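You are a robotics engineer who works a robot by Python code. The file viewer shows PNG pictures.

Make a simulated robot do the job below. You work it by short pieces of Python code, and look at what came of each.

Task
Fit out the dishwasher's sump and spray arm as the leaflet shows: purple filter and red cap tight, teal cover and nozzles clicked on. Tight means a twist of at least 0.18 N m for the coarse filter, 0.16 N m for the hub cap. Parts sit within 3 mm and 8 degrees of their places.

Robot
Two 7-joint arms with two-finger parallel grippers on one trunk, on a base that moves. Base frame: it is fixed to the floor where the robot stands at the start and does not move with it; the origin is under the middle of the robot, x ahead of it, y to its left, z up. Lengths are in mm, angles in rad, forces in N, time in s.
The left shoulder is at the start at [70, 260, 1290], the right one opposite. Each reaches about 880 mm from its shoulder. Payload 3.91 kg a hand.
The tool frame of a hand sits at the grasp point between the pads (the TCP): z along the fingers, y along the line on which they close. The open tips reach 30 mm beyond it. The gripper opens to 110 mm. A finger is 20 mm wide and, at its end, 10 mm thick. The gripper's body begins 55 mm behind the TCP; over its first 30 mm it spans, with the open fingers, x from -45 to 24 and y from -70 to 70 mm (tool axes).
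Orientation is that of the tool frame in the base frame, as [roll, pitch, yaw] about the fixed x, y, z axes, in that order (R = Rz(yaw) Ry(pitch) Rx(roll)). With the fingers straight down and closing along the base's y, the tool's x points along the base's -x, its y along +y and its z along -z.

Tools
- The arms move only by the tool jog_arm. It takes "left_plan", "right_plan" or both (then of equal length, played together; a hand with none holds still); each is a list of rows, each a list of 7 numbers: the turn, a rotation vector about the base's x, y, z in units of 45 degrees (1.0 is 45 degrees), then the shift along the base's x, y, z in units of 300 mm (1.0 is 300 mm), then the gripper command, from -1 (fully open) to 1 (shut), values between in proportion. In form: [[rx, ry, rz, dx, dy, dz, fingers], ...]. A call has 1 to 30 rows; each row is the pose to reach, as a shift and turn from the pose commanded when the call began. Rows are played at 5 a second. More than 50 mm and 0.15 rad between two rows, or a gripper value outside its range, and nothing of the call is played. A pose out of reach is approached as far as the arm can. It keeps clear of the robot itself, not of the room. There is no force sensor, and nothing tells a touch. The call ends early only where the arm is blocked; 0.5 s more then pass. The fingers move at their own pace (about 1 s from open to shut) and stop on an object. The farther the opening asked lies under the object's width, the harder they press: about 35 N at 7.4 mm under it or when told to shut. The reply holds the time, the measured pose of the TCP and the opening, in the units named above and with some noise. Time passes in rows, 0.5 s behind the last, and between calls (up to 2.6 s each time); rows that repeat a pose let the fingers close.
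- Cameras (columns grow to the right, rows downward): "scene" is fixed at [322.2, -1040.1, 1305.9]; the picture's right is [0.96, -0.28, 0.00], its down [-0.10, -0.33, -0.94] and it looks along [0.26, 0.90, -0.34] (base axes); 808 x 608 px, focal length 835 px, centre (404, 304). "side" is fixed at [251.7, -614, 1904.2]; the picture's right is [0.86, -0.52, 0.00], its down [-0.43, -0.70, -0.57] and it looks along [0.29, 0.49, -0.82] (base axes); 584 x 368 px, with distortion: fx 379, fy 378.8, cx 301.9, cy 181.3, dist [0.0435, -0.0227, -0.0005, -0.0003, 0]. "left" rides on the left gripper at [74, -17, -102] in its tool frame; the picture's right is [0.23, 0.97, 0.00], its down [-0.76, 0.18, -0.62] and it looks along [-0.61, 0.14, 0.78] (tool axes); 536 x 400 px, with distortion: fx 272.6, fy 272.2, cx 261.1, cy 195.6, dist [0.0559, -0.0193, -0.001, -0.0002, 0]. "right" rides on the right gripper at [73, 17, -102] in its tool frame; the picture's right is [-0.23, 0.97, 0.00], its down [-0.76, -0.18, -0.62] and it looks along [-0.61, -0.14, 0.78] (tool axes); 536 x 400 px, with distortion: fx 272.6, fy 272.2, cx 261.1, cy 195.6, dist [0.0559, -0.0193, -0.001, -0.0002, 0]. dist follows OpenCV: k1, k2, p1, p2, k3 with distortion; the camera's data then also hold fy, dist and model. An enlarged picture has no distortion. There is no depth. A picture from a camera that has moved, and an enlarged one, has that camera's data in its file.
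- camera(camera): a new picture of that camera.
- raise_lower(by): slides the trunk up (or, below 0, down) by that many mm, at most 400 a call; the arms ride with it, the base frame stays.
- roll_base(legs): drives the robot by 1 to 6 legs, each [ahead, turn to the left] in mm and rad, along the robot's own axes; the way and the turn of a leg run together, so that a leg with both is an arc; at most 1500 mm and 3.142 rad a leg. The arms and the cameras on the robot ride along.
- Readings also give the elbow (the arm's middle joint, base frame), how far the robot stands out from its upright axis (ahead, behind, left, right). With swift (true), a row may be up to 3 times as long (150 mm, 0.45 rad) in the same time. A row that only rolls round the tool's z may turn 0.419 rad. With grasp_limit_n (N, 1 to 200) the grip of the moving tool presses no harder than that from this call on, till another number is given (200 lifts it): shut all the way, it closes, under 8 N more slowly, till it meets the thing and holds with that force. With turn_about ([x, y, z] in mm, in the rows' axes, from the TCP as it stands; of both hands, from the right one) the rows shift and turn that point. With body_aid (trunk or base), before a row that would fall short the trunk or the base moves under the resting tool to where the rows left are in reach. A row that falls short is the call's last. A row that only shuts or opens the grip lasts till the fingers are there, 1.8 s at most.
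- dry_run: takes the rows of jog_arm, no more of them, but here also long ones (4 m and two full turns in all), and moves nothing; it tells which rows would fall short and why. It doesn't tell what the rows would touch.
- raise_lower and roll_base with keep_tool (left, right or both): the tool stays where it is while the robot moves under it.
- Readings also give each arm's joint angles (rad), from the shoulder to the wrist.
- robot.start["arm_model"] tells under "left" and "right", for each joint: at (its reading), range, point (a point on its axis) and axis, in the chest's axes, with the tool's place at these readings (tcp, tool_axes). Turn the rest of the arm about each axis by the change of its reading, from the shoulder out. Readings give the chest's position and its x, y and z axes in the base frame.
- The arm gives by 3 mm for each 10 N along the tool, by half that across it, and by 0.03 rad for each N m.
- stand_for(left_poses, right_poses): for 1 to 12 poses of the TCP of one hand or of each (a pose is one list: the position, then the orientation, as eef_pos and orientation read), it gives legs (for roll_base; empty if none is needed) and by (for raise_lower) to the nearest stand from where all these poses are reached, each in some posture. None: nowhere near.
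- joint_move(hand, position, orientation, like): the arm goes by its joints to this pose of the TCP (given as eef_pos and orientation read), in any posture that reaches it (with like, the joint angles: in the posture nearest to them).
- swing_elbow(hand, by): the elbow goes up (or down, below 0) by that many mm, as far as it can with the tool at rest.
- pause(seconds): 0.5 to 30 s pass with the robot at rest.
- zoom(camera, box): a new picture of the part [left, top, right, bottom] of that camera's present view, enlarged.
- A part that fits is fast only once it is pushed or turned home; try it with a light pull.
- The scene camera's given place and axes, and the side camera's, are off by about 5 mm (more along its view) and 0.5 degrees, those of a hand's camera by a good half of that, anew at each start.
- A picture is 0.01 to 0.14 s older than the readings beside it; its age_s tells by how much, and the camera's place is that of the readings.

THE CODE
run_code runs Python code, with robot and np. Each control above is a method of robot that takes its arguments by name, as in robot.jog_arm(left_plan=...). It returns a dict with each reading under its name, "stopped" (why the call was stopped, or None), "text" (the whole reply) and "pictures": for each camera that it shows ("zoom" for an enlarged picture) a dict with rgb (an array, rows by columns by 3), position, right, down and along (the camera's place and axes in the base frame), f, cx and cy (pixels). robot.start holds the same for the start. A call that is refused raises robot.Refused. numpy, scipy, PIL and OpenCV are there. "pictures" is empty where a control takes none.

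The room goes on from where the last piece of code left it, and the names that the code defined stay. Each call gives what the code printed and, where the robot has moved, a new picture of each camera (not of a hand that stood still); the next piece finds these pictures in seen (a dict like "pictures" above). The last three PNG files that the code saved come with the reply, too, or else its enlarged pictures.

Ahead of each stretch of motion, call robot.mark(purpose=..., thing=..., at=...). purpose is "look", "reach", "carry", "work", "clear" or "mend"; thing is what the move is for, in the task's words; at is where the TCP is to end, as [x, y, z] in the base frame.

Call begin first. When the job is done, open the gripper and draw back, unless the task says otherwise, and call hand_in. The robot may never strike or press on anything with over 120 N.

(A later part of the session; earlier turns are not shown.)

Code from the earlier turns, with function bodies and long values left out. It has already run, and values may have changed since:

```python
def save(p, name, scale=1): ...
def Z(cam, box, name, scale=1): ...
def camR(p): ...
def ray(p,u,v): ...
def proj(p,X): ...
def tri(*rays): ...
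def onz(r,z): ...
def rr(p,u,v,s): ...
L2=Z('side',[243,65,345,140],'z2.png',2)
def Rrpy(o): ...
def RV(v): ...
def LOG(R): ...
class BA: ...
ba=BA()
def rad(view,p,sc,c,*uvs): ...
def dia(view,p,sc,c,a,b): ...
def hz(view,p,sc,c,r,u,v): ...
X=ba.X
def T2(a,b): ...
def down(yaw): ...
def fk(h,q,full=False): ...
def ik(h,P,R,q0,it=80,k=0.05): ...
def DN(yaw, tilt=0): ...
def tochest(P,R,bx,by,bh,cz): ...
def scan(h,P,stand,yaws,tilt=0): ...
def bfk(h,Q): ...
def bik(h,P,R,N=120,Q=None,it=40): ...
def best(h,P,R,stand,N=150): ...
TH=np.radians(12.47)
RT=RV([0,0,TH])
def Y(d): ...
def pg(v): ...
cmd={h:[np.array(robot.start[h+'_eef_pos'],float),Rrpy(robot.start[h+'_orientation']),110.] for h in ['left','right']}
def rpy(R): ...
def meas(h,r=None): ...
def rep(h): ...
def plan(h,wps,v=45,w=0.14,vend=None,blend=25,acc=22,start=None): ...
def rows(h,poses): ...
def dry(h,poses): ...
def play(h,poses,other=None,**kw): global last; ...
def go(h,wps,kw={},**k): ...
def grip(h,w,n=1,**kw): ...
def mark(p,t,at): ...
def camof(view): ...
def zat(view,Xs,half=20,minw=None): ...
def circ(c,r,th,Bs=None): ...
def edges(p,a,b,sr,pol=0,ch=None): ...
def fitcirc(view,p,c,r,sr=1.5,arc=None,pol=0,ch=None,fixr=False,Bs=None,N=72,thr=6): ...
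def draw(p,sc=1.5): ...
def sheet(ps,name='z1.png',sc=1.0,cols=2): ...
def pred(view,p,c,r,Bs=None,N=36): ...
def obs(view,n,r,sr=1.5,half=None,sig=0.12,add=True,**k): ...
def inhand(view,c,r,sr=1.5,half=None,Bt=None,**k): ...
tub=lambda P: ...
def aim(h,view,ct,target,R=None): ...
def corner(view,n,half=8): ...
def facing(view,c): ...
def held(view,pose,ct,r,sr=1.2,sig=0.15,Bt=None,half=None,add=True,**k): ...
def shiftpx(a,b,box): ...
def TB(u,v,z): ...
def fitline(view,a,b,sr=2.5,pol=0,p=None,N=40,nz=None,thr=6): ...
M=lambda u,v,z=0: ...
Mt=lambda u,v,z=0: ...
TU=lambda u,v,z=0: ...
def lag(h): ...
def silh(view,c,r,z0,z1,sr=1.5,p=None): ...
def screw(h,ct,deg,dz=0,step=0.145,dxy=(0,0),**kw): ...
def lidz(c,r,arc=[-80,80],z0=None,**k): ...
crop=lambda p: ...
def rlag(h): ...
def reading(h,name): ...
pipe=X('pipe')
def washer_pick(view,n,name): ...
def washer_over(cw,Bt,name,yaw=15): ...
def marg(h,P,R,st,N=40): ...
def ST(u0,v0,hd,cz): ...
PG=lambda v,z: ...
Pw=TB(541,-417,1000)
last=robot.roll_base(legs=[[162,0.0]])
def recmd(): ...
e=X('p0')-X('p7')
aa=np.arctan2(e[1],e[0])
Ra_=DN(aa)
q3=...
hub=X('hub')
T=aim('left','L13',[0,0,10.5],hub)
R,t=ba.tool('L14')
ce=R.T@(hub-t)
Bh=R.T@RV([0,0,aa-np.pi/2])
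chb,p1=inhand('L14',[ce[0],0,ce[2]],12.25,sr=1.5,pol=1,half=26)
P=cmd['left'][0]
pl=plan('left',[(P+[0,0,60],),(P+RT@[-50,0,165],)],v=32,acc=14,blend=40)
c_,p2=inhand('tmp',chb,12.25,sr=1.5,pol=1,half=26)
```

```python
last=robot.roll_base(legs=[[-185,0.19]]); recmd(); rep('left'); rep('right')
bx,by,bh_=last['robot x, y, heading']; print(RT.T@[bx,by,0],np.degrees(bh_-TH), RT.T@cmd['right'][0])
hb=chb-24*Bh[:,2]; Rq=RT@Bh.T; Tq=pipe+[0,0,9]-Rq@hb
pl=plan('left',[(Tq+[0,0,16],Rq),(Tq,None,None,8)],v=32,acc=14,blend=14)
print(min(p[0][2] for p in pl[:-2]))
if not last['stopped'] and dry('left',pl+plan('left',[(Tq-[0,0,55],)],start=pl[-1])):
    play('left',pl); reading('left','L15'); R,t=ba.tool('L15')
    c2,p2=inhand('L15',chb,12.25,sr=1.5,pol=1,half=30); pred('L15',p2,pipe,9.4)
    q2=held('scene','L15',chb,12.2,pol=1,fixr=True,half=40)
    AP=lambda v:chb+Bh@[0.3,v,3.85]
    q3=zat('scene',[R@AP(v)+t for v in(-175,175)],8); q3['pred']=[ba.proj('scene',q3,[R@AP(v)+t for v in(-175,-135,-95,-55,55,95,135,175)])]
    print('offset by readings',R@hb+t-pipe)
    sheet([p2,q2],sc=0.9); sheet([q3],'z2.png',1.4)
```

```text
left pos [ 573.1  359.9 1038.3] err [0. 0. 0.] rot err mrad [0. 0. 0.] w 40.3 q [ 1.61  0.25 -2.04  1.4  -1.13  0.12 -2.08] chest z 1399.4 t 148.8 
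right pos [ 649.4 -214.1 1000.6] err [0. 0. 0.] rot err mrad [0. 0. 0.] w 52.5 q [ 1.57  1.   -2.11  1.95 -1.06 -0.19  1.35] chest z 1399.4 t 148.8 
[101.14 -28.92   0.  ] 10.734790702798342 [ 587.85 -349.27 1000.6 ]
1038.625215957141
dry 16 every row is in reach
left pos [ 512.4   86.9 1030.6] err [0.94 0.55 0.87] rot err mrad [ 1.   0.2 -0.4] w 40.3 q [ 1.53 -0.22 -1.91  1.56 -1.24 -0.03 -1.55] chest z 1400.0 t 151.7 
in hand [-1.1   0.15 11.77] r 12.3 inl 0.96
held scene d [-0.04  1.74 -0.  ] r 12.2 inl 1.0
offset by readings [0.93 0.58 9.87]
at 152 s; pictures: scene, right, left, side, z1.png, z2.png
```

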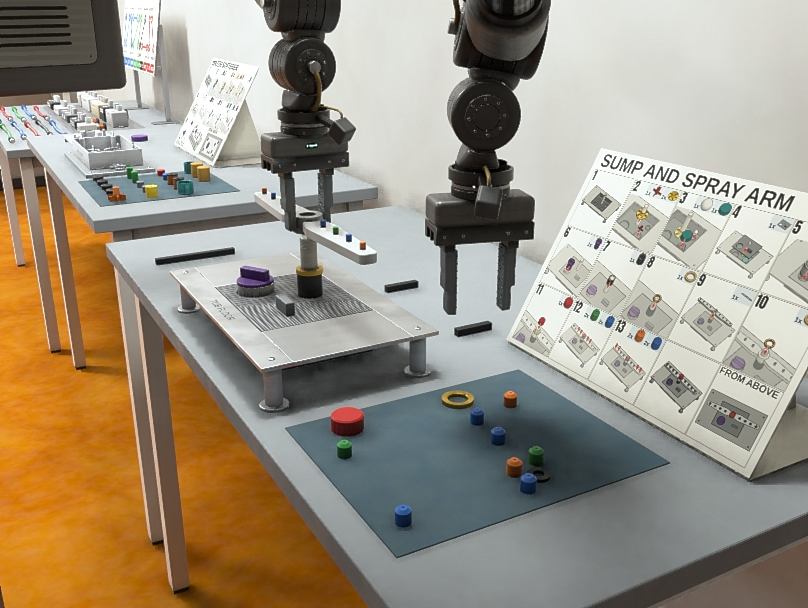

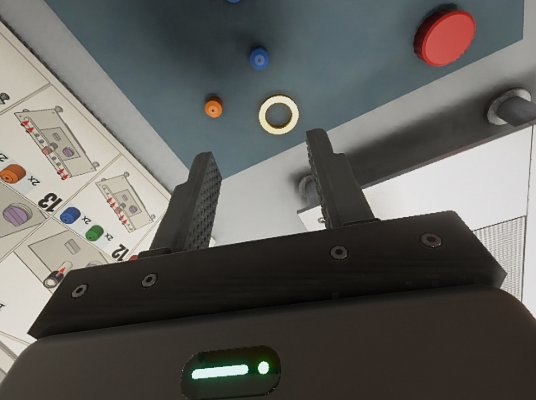

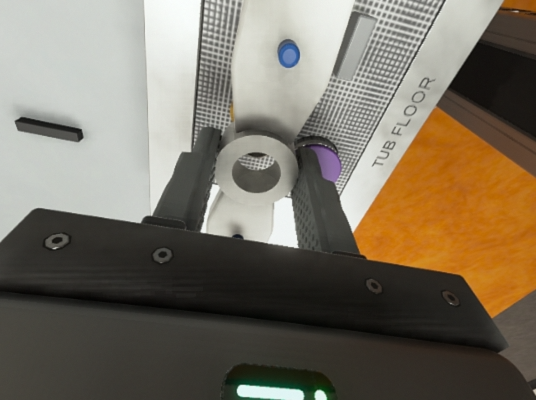

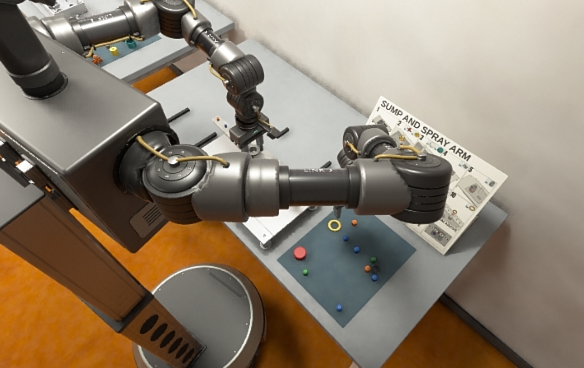

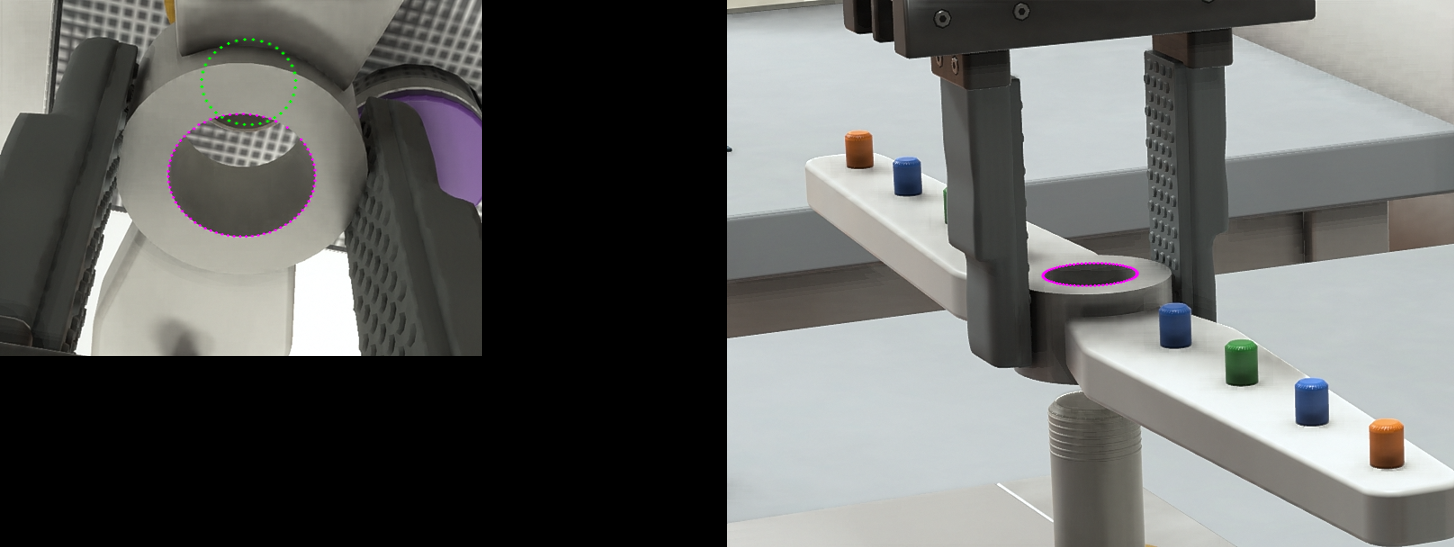

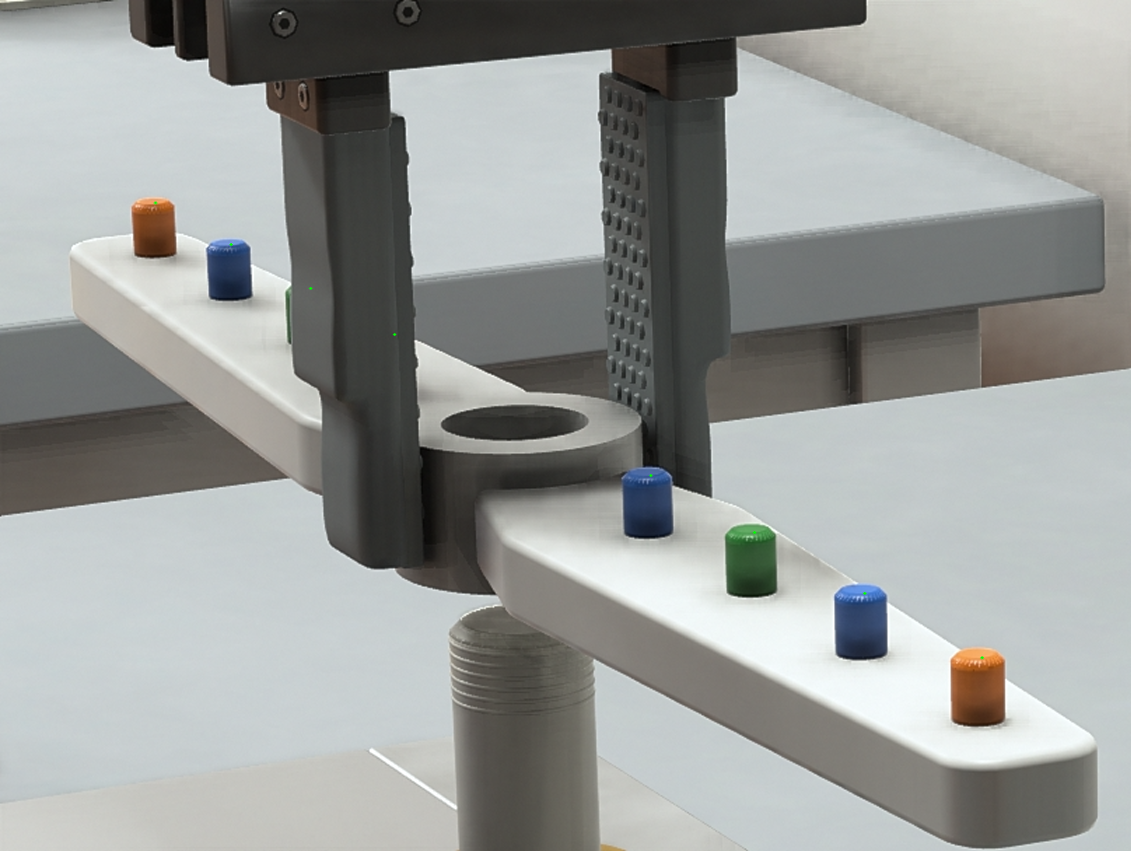

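```python
P=cmd['left'][0]+[-0.6,-0.5,0]
go('left',[(P-[0,0,5],None,None,5),(P-[0,0,19],None,None,5)],blend=1,vend=5)
if lag('left')<3.2:
    go('left',[(P-[0,0,44],None,None,12),(P-[0,0,54.5],None,None,4)],blend=1)
    reading('left','tmp'); R,t=ba.tool('tmp'); print('bottom',R@hb+t)
    sheet([zat('scene',pipe-[0,0,35],40)],sc=0.8)
```

```text
left pos [ 510.9   86.1 1012. ] err [0.04 0.25 1.27] rot err mrad [ 3.4 -1.3 -0.4] w 40.3 q [ 1.49 -0.23 -1.94  1.53 -1.22 -0.06 -1.56] chest z 1400.0 t 153.0 
left pos [510.2  86.2 976.9] err [-0.66  0.35  1.67] rot err mrad [ 1.4 -1.7 -0.4] w 40.3 q [ 1.43 -0.24 -1.99  1.47 -1.18 -0.09 -1.61] chest z 1400.0 t 154.2 
bottom [509.8   87.32 941.13]
at 154 s; pictures: scene, left, side, z1.png
```

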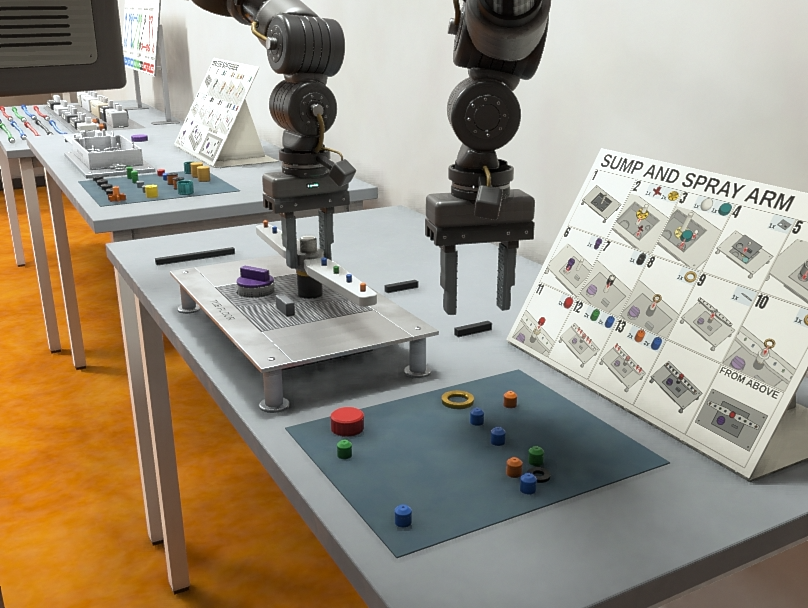

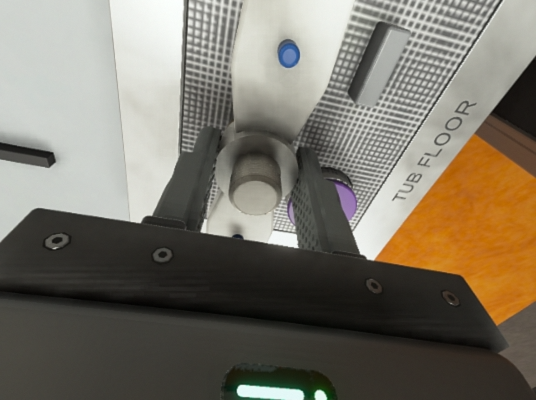

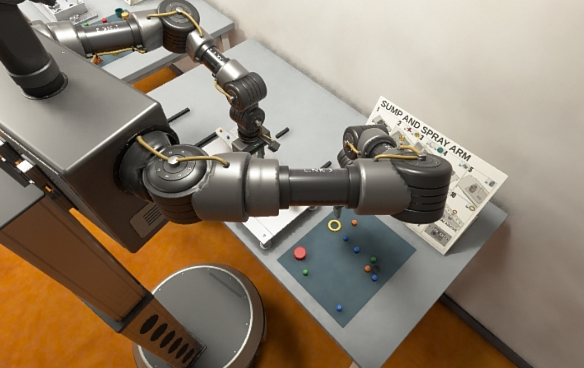

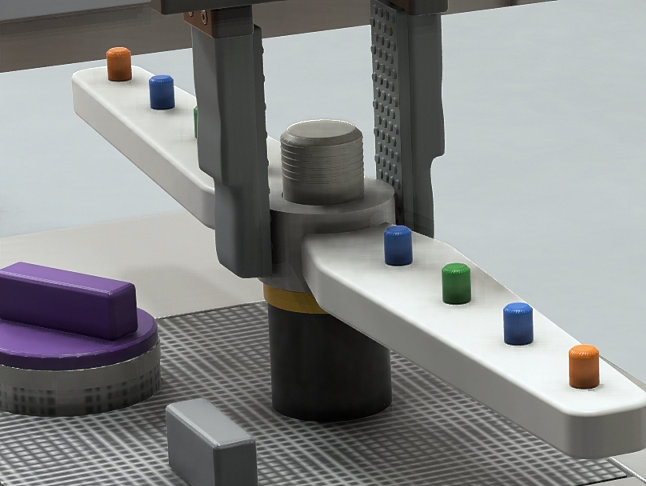

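```python
P=cmd['left'][0].copy(); Pk=TB(520,420,1080); mark('clear','spray arm',Pk); grip('left',52)
w2=X('w2')
plL=plan('left',[([P[0],P[1],1045],None,52),(Pk,None,70)],blend=20)
plR=plan('right',[([w2[0],w2[1],950],DN(Y(75)),52),([w2[0],w2[1],898],)],v=20)
if dry('left',plL) and dry('right',plR):
    mark('reach','second brass washer',[w2[0],w2[1],872]); play('right',plR,other=plL)
    reading('right','R23'); q=obs('R23','w2',19.45,2.5,pol=-1,half=28); obs('R23','o1',1.4,2.5,pol=1); obs('R23','b1',1.4,2.5,pol=1); obs('R23','b2',1.4,2.5,pol=1)
    ba.solve(); ba.show('w2','R23')
```

```text
left pos [509.8  85.8 976.4] err [-1.06 -0.05  1.17] rot err mrad [ 1.4 -1.7 -0.4] w 52.4 q [ 1.43 -0.24 -1.99  1.47 -1.18 -0.09 -1.61] chest z 1400.0 t 155.2 
dry 14 every row is in reach
dry 7 every row is in reach
right pos [ 640.8 -182.5  898.8] err [0.39 0.23 0.8 ] rot err mrad [-1.   0.6 -2. ] w 52.5 q [ 1.33  0.84 -2.13  1.75 -0.86 -0.28  1.31] chest z 1398.1 t 158.7 
left pos [ 416.5  524.4 1081. ] err [-0.54  2.03  1.  ] rot err mrad [ 2.9  0.6 -0.4] w 69.3 q [ 1.81  0.82 -2.16  1.83 -1.13  0.06 -2.35] chest z 1398.1 t 158.7 
R23 w2 d [ 0.06 -0.09  0.  ] r 19.5 inl 1.0
R23 o1 d [-0.01 -0.06  0.  ] r 1.39 inl 1.0
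R23 b1 d [ 0.11 -0.05  0.  ] r 1.39 inl 1.0
R23 b2 no fit
rms 0.45 worst [(('R0', 'teal'), np.float64(2.6)), (('pose', 'R14'), np.float64(2.3)), (('pose', 'L4'), np.float64(-2.2)), (('scene', 'ha'), np.float64(-1.9)), (('pose', 'L9'), np.float64(1.8)), (('side', 'mNR'), np.float64(1.8))]
x:w2 [ 640.42 -182.73  846.67] +- [0.22 0.31 0.35]
p:R23 [-0.08  0.01  0.13 -0.01 -0.12 -0.28] +- [0.24 0.25 0.37 1.94 1.9  1.53]
at 159 s; pictures: scene, right, left, side, 407_zoom.png, 408_zoom.png, 409_zoom.png
```

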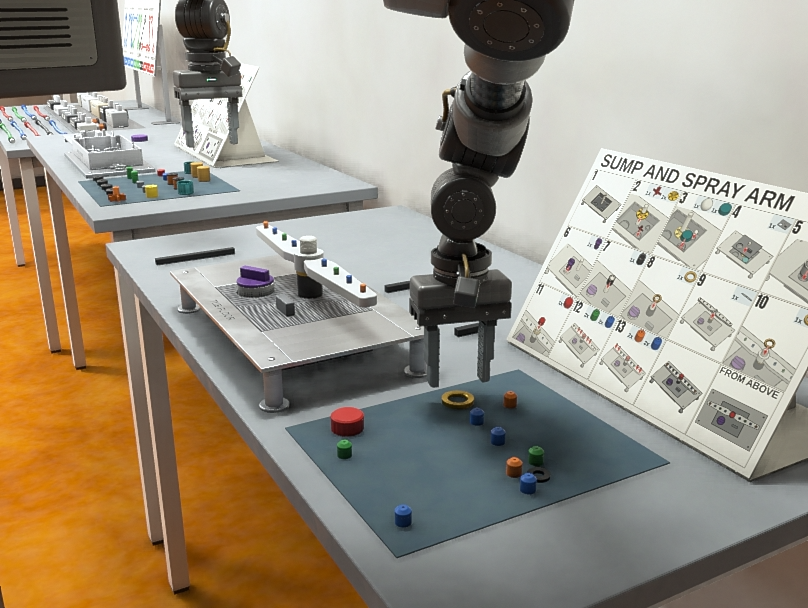

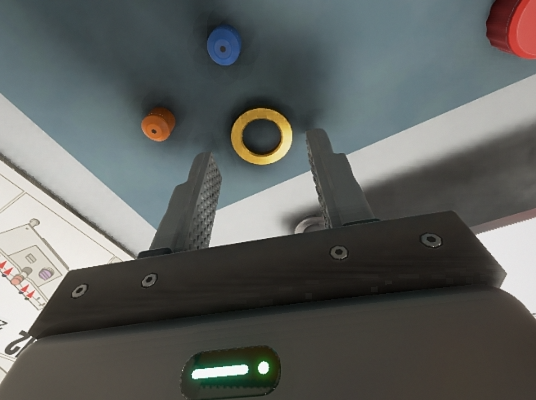

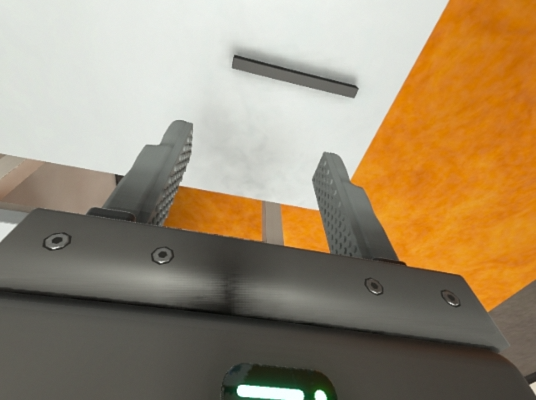

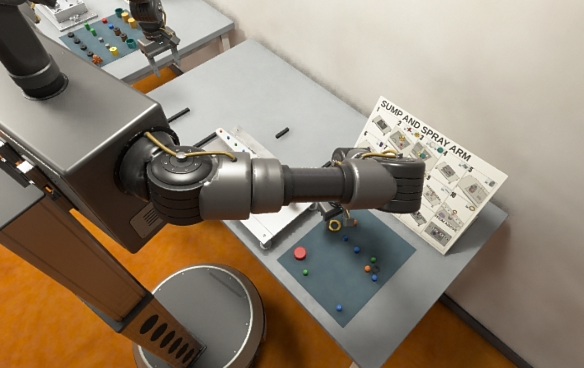

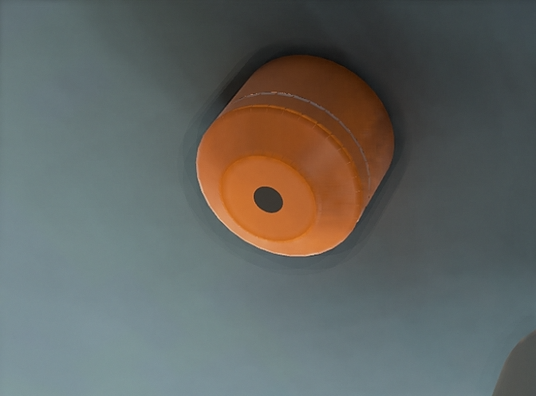

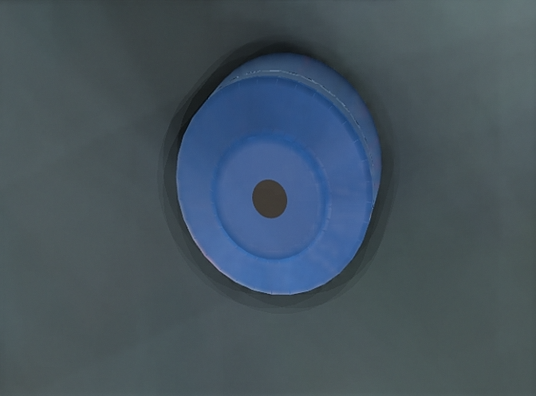

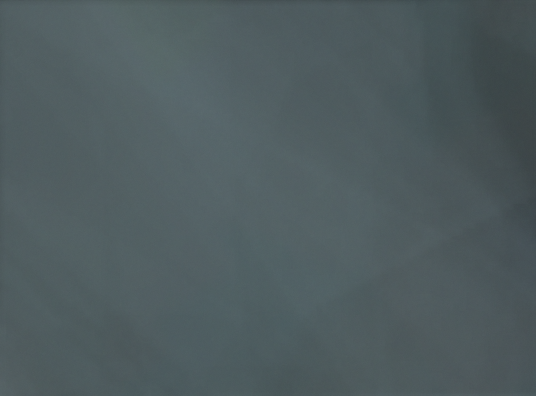

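```python
cw,Bt,p1=washer_pick('R23','w2','R24')
if last['right_gripper_width']>35:
    pipe=X('pipe'); wb=cw-6*Bt[:,2]; Rq=RV([0,0,np.radians(15)])@cmd['right'][1]; Tq=pipe+[0,0,8]-Rq@wb; P=cmd['right'][0]
    pl=plan('right',[([P[0],P[1],1038],),(Tq+[0,0,18],Rq),(Tq,None,None,10)],blend=45)
    print([(RT.T@p[0]).round().tolist() for p in pl[2:8]])
    if dry('right',pl+plan('right',[(Tq-[0,0,30],)],start=pl[-1])):
        mark('carry','second brass washer',Tq-[0,0,28]); play('right',pl)
        reading('right','R25'); R,t=ba.tool('R25')
        c2,p2=inhand('R25',cw,19.45,sr=1.2,pol=-1,ch=[1,0,-1],half=26,arc=[-60,60,120,240],fixr=True); pred('R25',p2,pipe,9.4)
        q2=held('scene','R25',cw,19.45,pol=-1,ch=[1,0,-1],arc=[-50,50,130,230],fixr=True,add=False,half=32)
        print('offset by readings',R@wb+t-pipe)
        sheet([p2,q2],sc=0.9)
```

```text
right pos [ 640.6 -182.1  872.1] err [0.48 0.85 1.06] rot err mrad [-1.5  0.9 -2. ] w 48.4 q [ 1.27  0.81 -2.13  1.68 -0.81 -0.28  1.27] chest z 1398.1 t 159.7 
right pos [ 639.7 -184.1  872.5] err [-0.42 -1.15  1.46] rot err mrad [ 0.7  3.8 -3. ] w 37.1 q [ 1.27  0.81 -2.13  1.68 -0.81 -0.28  1.26] chest z 1398.3 t 160.7 
[-1.38 -0.75 25.83]
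in hand [-0.7  -0.06 25.83] r 19.5 inl 0.95
[[586.0, -317.0, 971.0], [585.0, -314.0, 1013.0], [580.0, -292.0, 1035.0], [570.0, -252.0, 1039.0], [560.0, -208.0, 1040.0], [550.0, -165.0, 1040.0]]
dry 17 every row is in reach
right pos [ 511.9   86.5 1025.4] err [ 0.86 -0.2   0.67] rot err mrad [ 2.  -2.  -0.8] w 37.1 q [ 1.54  0.15 -1.95  1.95 -1.22 -0.17  1.97] chest z 1398.1 t 164.2 
in hand [-0.72 -0.05 25.83] r 19.45 inl 1.0
held scene d [-0.58  1.6   0.  ] r 19.45 inl 0.59
offset by readings [ 0.92 -0.14  8.67]
at 164 s; pictures: scene, right, side, z1.png
```

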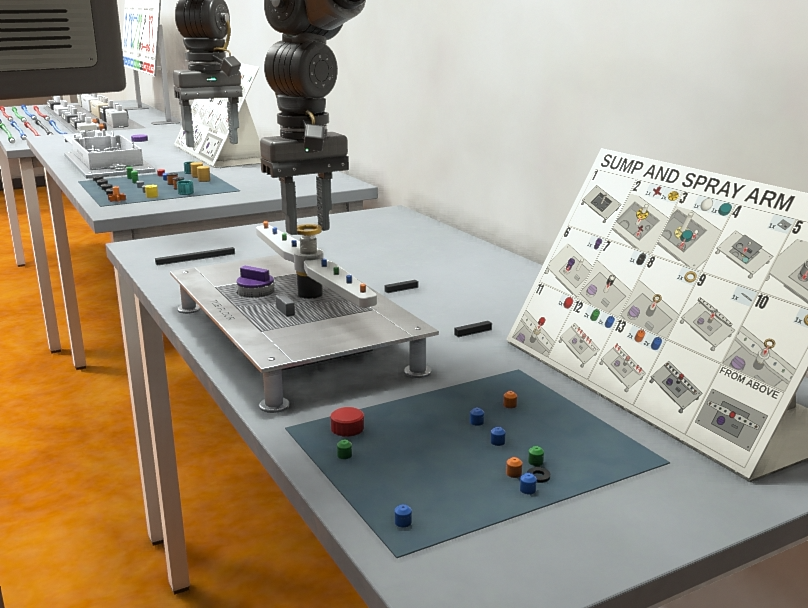

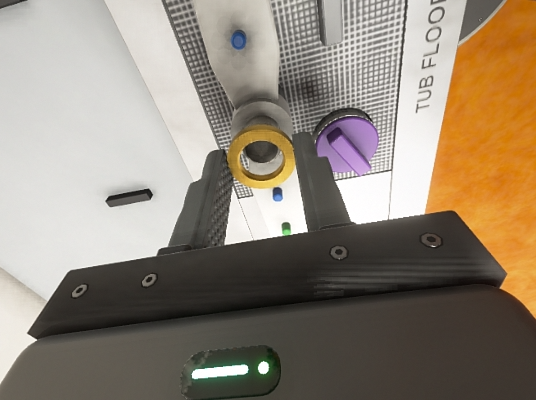

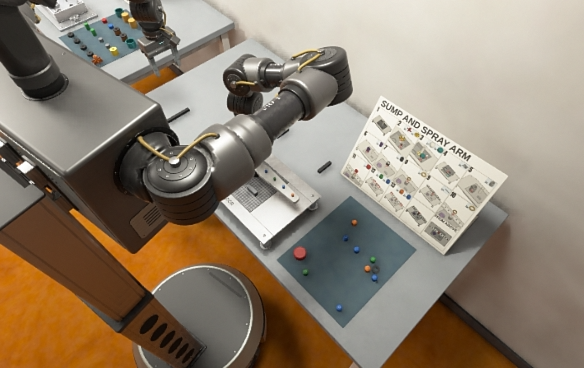

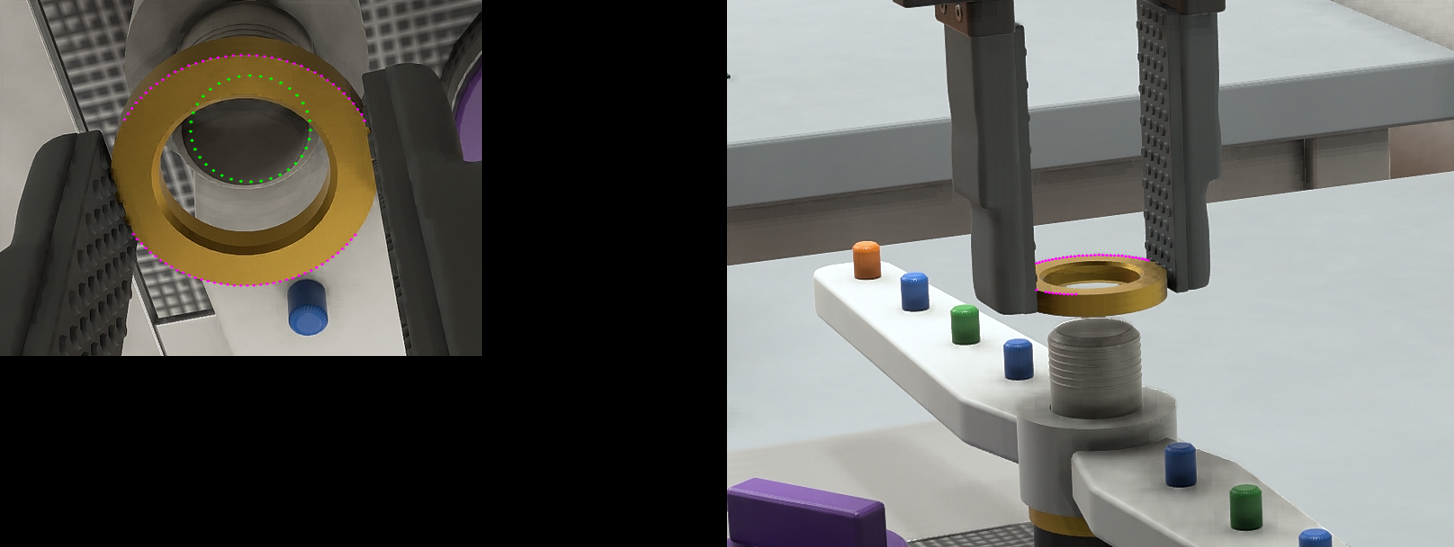

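```python
P=cmd['right'][0]+[-0.2,0.2,0]
go('right',[(P-[0,0,5],None,None,5),(P-[0,0,29.2],None,None,6)],blend=1)
q0=zat('scene',pipe-[0,0,15],40)
if lag('right')<2.8:
    P=cmd['right'][0].copy(); mark('clear','second brass washer',[P[0],P[1],1040]); grip('right',48)
    red=X('red'); Rr=DN(Y(215))
    pl=plan('right',[([P[0],P[1],1042],None,48),([red[0],red[1],1025],DN(Y(190)),54),([red[0],red[1],912],Rr)],blend=22)
    if dry('right',pl):
        mark('reach','red hub cap',[red[0],red[1],877]); play('right',pl)
        reading('right','R26'); q=obs('R26','red',16.8,1.5,half=26); obs('R26','g1',1.4,2.5,pol=1); q2=obs('scene','red',16.8,1.0,fixr=True)
        sheet([q0,q],sc=0.9)
```

```text
right pos [511.1  86.9 996.1] err [ 0.26 -0.    0.57] rot err mrad [ 1.8 -1.  -0.8] w 37.1 q [ 1.49  0.13 -2.    1.89 -1.18 -0.21  1.92] chest z 1399.4 t 165.6 
right pos [511.2  87.4 996. ] err [0.36 0.5  0.47] rot err mrad [ 2.  -2.  -0.8] w 48.2 q [ 1.49  0.13 -2.    1.89 -1.18 -0.21  1.92] chest z 1399.4 t 166.2 
dry 19 every row is in reach
right pos [ 497.7 -210.3  912.6] err [ 0.38 -0.49  0.6 ] rot err mrad [-4.1  2.9 -1.5] w 54.1 q [ 1.21  0.94 -2.15  2.19 -0.91 -0.65 -0.91] chest z 1398.4 t 170.5 
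R26 red d [-0.93 -1.22  0.  ] r 17.36 inl 0.69
R26 g1 d [ 0.03 -0.94  0.  ] r 1.38 inl 1.0
scene red d [-0.11  0.63  0.  ] r 16.8 inl 0.81
at 171 s; pictures: scene, right, side, z1.png
```

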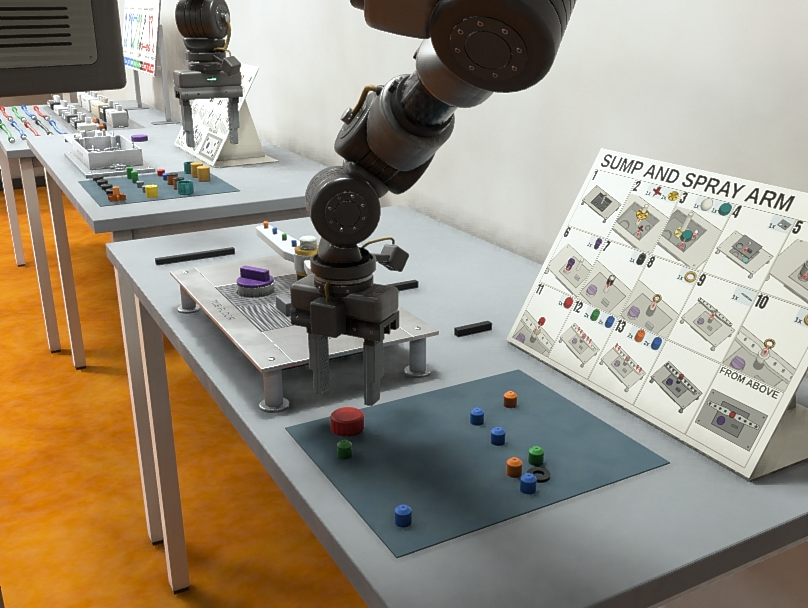

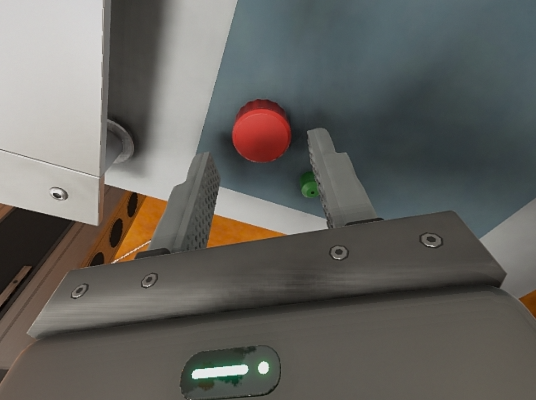

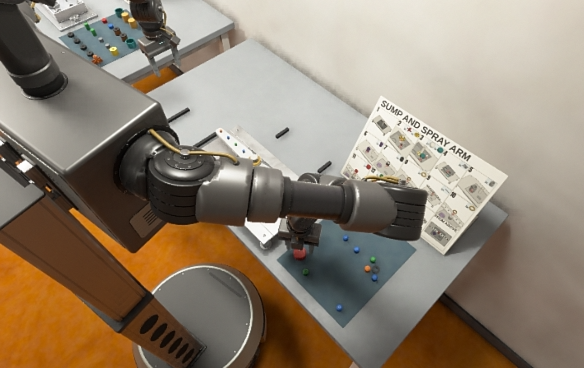

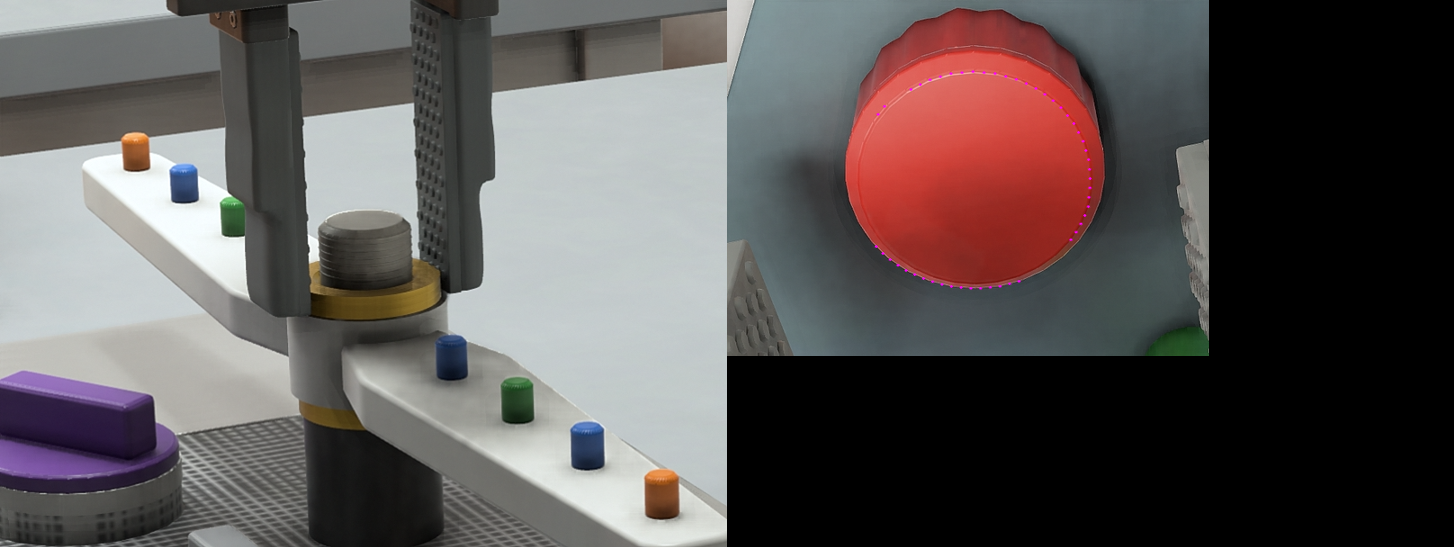

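```python
ba.obs=[o for o in ba.obs if not(o[0]=='R26' and o[1]=='red')]
red=X('red'); f=fitcirc('R26',q,red-[0,0,2],19,1.6,arc=[80,280],pol=-1,ch=[1,-0.5,-0.5]); print(f)
o,d=ba.ray('R26',q,*f['uv'],1); ba.add('R26',q,1,dict(red=tuple(ba.proj('R26',q,f['c']+[0,0,2])[0])),sig=1.2)
ba.solve(); ba.show('red','R26'); red=X('red')
Eg=LOG(ba.tool('R26')[0]@cmd['right'][1].T); Rg=RV(-Eg*[0.6,0.6,0])@cmd['right'][1]
T=aim('right','R26',[0,0,16.5],red,Rg)
go('right',[(T,Rg,50)],v=14); grip('right',0)
reading('right','R27'); R,t=ba.tool('R27'); ce=R.T@(red-[0,0,2]-t); print(ce); Bt=R.T.copy()
cr,p1=inhand('R27',[ce[0],0,ce[2]],19,sr=1.5,pol=-1,ch=[1,-0.5,-0.5],half=26,arc=[120,240],fixr=True)
rb=cr-17*Bt[:,2]; Rq=RV([0,0,np.radians(130)])@Rg; Tq=pipe+[0,0,8]-Rq@rb; P=cmd['right'][0]
pl=plan('right',[([P[0],P[1],1042],RV([0,0,np.radians(25)])@Rg),(Tq+[0,0,16],Rq),(Tq,None,None,10)],blend=40)
print([(RT.T@p[0]).round().tolist() for p in pl[3:9]])
pl2=plan('right',[(Tq-[0,0,20],)]+[(Tq-[0,0,20],RV([0,0,-np.radians(a)])@Rq) for a in (100,200,300)],start=pl[-1],w=0.4)
if last['right_gripper_width']>33 and dry('right',pl+pl2):
    mark('carry','red hub cap',Tq-[0,0,18]); play('right',pl)
    reading('right','R28'); R,t=ba.tool('R28')
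    c2,p2=inhand('R28',cr,19,sr=1.5,pol=-1,ch=[1,-0.5,-0.5],half=34,arc=[120,240],fixr=True)
    f=fitcirc('R28',p2,pipe*[1,1,0]+[0,0,970.8],19.45,1.6,arc=[-60,60],fixr=True); print('washer seen at',f['c']-pipe,f['inl'])
    q2=held('scene','R28',rb,19,arc=[-85,85],pol=-1,ch=[1,-1,-1],fixr=True,add=False,half=32)
    print('offset by readings',R@rb+t-pipe,'axis',R@Bt[:,2]*1000)
    sheet([p2,q2],sc=0.9)
```

```text
{'c': array([ 497.04, -211.07,  857.33]), 'r': np.float64(19.0), 'inl': 1.0, 'uv': array([275.39, 197.26])}
rms 0.45 worst [(('R0', 'teal'), np.float64(2.6)), (('pose', 'R14'), np.float64(2.3)), (('pose', 'L4'), np.float64(-2.2)), (('scene', 'ha'), np.float64(-1.9)), (('pose', 'L9'), np.float64(1.9)), (('side', 'mNR'), np.float64(1.8))]
x:red [ 497.1  -210.23  859.85] +- [0.2  0.34 0.35]
p:R26 [-0.2   0.55 -0.2   0.43  0.02  0.22] +- [0.39 0.46 0.58 1.95 1.98 1.81]
right pos [ 497.3 -210.   874.8] err [ 0.36  0.26 -1.15] rot err mrad [ 1.   2.3 -0.5] w 50.2 q [ 1.13  0.91 -2.17  2.08 -0.78 -0.66 -1.02] chest z 1399.7 t 171.5 
right pos [ 496.4 -209.2  876.9] err [-0.54  1.06  0.95] rot err mrad [ 1.   2.3 -0.5] w 36.7 q [ 1.13  0.92 -2.17  2.08 -0.78 -0.66 -1.02] chest z 1399.6 t 172.5 
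[-0.32  1.26 19.05]
in hand [-1.47 -0.26 19.05] r 19 inl 0.95
[[440.0, -312.0, 1013.0], [442.0, -303.0, 1038.0], [447.0, -284.0, 1042.0], [453.0, -263.0, 1043.0], [459.0, -242.0, 1043.0], [464.0, -221.0, 1043.0]]
dry 37 right hand would fall short: row 4 (row 4: joint 4 at its end (1 is at the shoulder); short by 7.0 mm and 0.017 rad; another posture of the arm reaches the last pose; with body_aid the robot looks for a place from which the rows are in reach)
at 173 s; pictures: scene, right, side, 430_zoom.png
```

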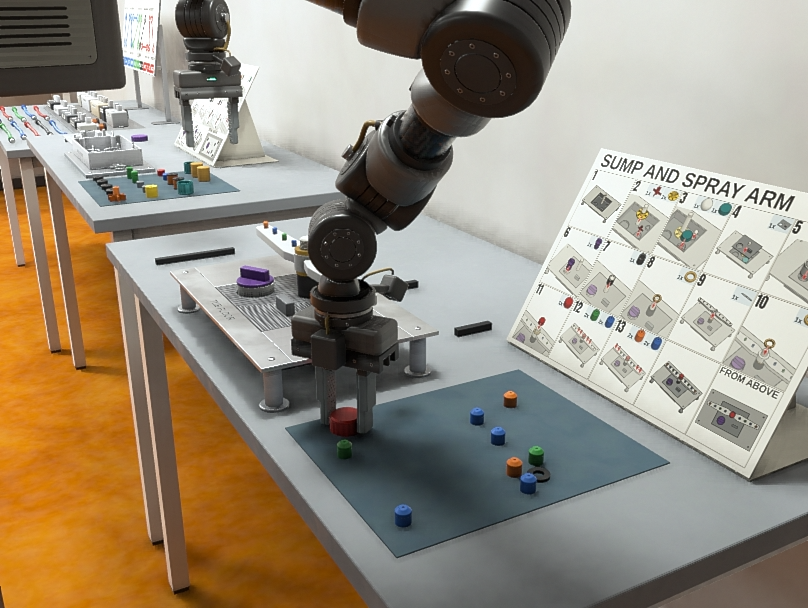

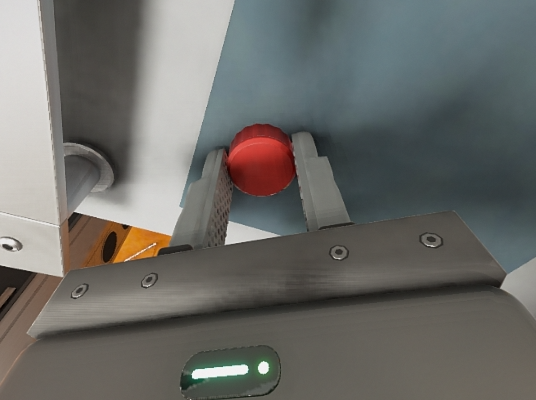

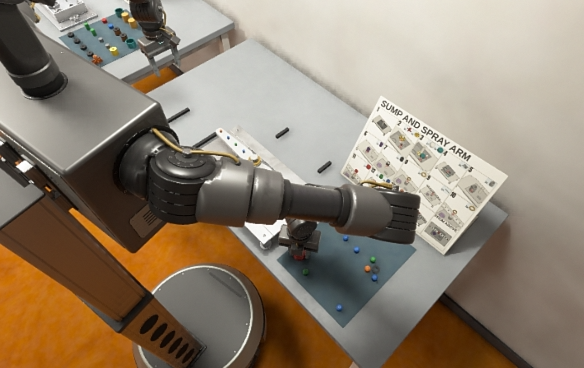

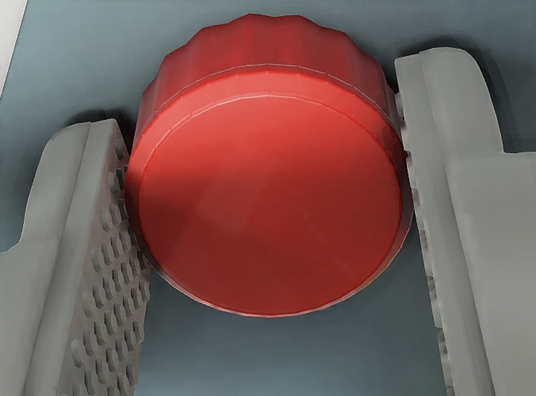

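```python
cr,p1=inhand('R27',[-1,0,18.3],19,sr=1.5,pol=-1,ch=[1,-0.5,-0.5],half=26,arc=[120,240],fixr=True)
rb=cr-17.3*Bt[:,2]; Tq=pipe+[0,0,8]-Rq@rb; P=cmd['right'][0]
pl=plan('right',[(P+[0,0,35],),(TB(510,-305,1040),RV([0,0,np.radians(35)])@Rg),(Tq+[0,0,16],Rq),(Tq,None,None,10)],blend=35)
print([(RT.T@p[0]).round().tolist() for p in pl[3:9]])
pl2=plan('right',[(Tq-[0,0,20],)]+[(Tq-[0,0,20],RV([0,0,-np.radians(a)])@Rq) for a in (100,200,290)],start=pl[-1],w=0.4)
if dry('right',pl+pl2):
    mark('carry','red hub cap',Tq-[0,0,18]); play('right',pl)
    reading('right','R28'); R,t=ba.tool('R28')
    c2,p2=inhand('R28',cr,19,sr=1.5,pol=-1,ch=[1,-0.5,-0.5],half=34,arc=[120,240],fixr=True)
    f=fitcirc('R28',p2,pipe*[1,1,0]+[0,0,964.8],21,1.6,arc=[-60,60],fixr=True); print('hub seen at',f and (f['c']-pipe,f['inl']))
    q2=held('scene','R28',rb,19,arc=[-85,85],pol=-1,ch=[1,-1,-1],fixr=True,add=False,half=32)
    print('offset by readings',R@rb+t-pipe,'axis',R@Bt[:,2]*1000)
    sheet([p2,q2],sc=0.9)
```

```text
in hand [-0.81 -0.13 18.3 ] r 19 inl 0.9
[[477.0, -309.0, 980.0], [493.0, -307.0, 1008.0], [506.0, -302.0, 1033.0], [511.0, -285.0, 1040.0], [511.0, -262.0, 1041.0], [512.0, -239.0, 1041.0]]
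dry 37 every row is in reach
right pos [ 510.1   87.9 1027.9] err [-0.14  0.36 -0.6 ] rot err mrad [-0.6 -2.8 -5.4] w 36.7 q [ 1.57  0.13 -1.98  1.95 -1.19 -0.15 -2.47] chest z 1400.1 t 177.1 
in hand [-0.79 -0.   18.3 ] r 19 inl 0.8
hub seen at (array([  0.28,  -0.25, -20.1 ]), 0.47)
held scene d [ 0.09  6.76 -0.  ] r 19 inl 0.75
offset by readings [-0.04  0.34  7.4 ] axis [  -2.1   -1.9 1000. ]
at 177 s; pictures: scene, right, side, z1.png
```

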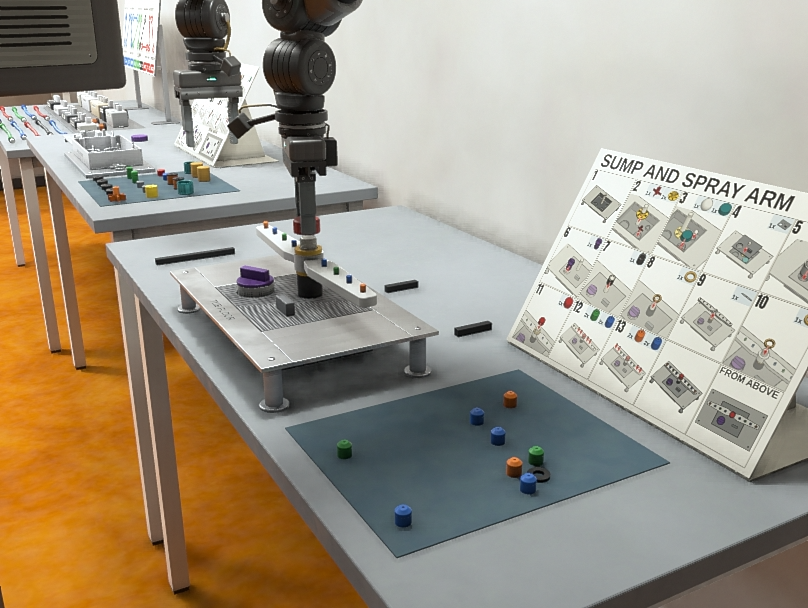

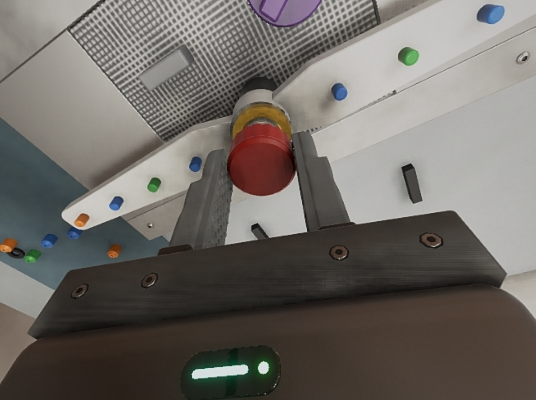

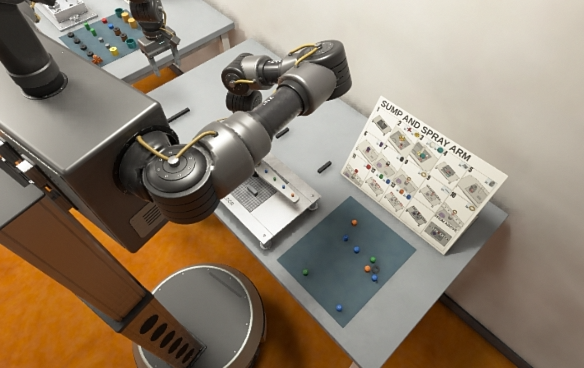

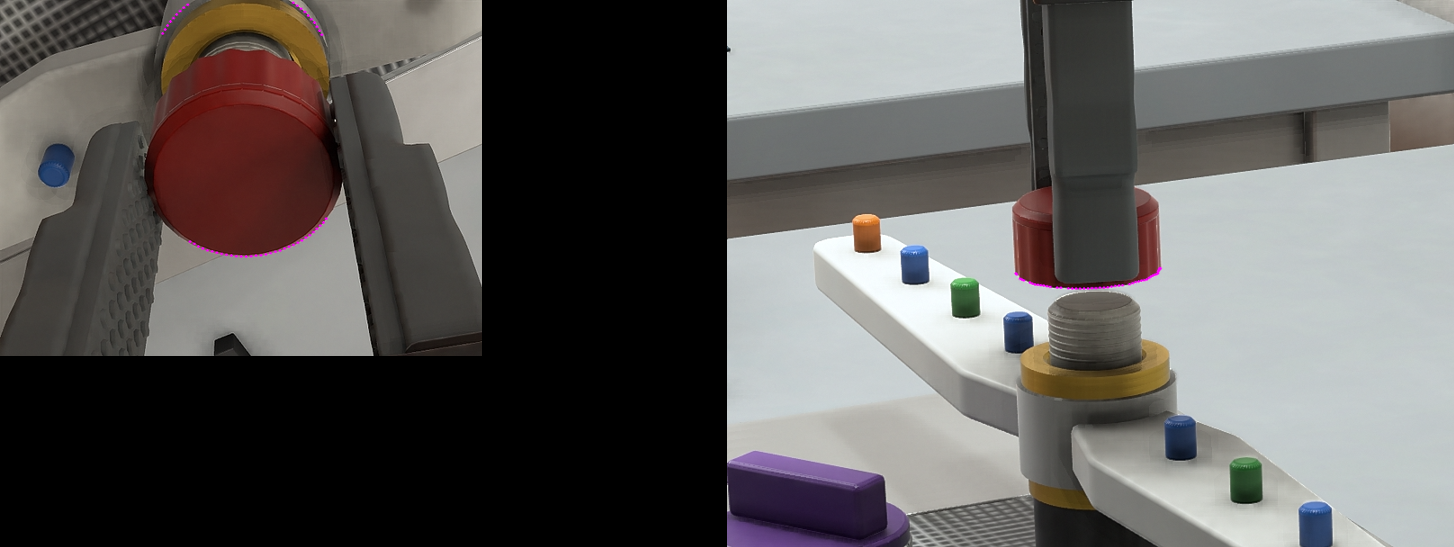

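```python
P=cmd['right'][0]+[1.0,-0.5,0]
go('right',[(P-[0,0,5],None,None,5),(P-[0,0,17.5],None,None,4)],blend=1)
if lag('right')<2.0: go('right',[(P-[0,0,21.5],None,None,2)])
pC=zat('scene',pipe-[0,0,5],30); cropc=lambda p:{'rgb':p['rgb'][170:450,254:554]}
sheet([cropc(pC)],sc=2)
```

```text
right pos [ 510.8   87.8 1012.9] err [-0.44  0.76  1.9 ] rot err mrad [-0.6 -2.8 -5.4] w 36.7 q [ 1.54  0.13 -2.    1.92 -1.17 -0.18 -2.5 ] chest z 1399.1 t 178.5 
right pos [ 510.8   87.8 1012.9] err [-0.44  0.76  5.9 ] rot err mrad [-0.6 -3.8 -5.4] w 36.7 q [ 1.54  0.13 -2.    1.92 -1.17 -0.18 -2.5 ] chest z 1398.9 t 179.1
at 179 s; pictures: scene, right, side, z1.png
```

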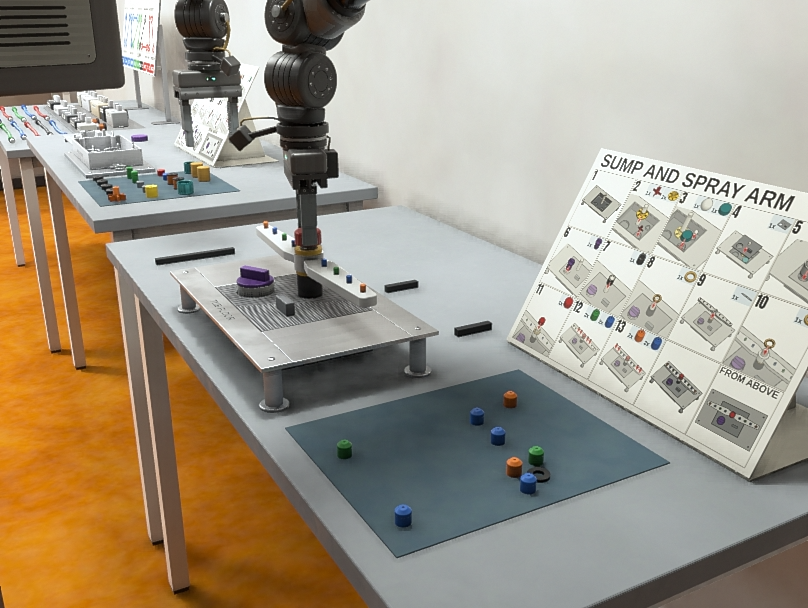

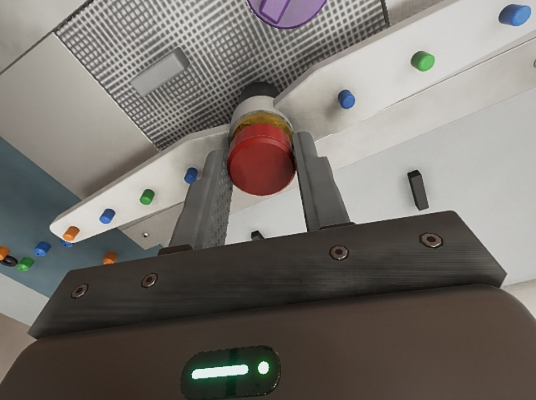

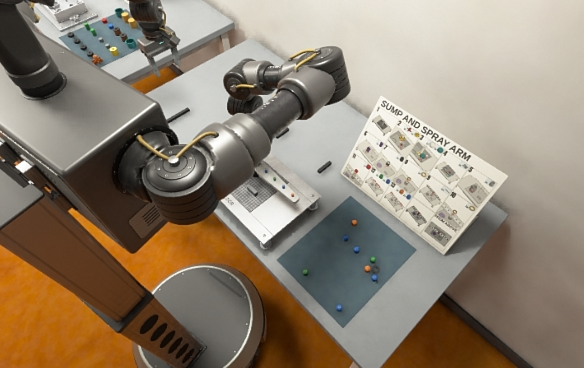

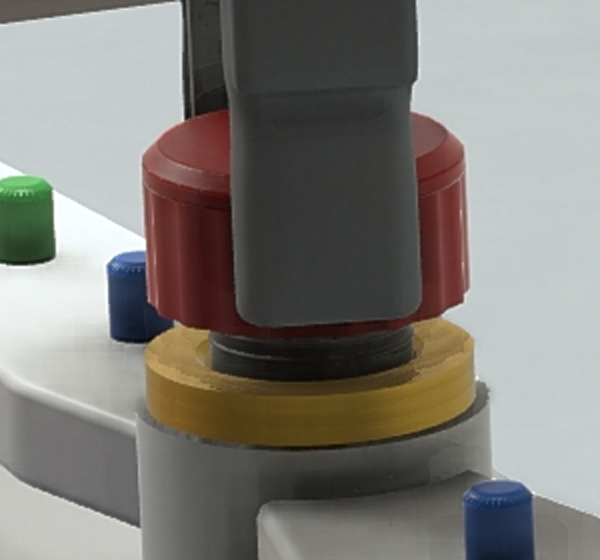

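```python
mark('work','red hub cap',cmd['right'][0]-[0,0,1])
z0=meas('right')[0][2]
screw('right',cr,170,dz=0.6,grasp_limit_n=16); tot=170; print('sank',z0-meas('right')[0][2],'lag',rlag('right'))
pC2=zat('scene',pipe-[0,0,5],30); sheet([cropc(pC),cropc(pC2)],sc=2)
```

```text
right pos [ 511.4   86.7 1011.9] err [-1.36 -0.14  4.3 ] rot err mrad [ 0.4 -0.1 -1.4] w 37.0 q [ 1.49  0.15 -1.94  1.9  -1.24 -0.2   0.44] chest z 1399.2 t 183.7 
sank 1.0 lag -1.3746229190500252
at 184 s; pictures: scene, right, side, z1.png
```

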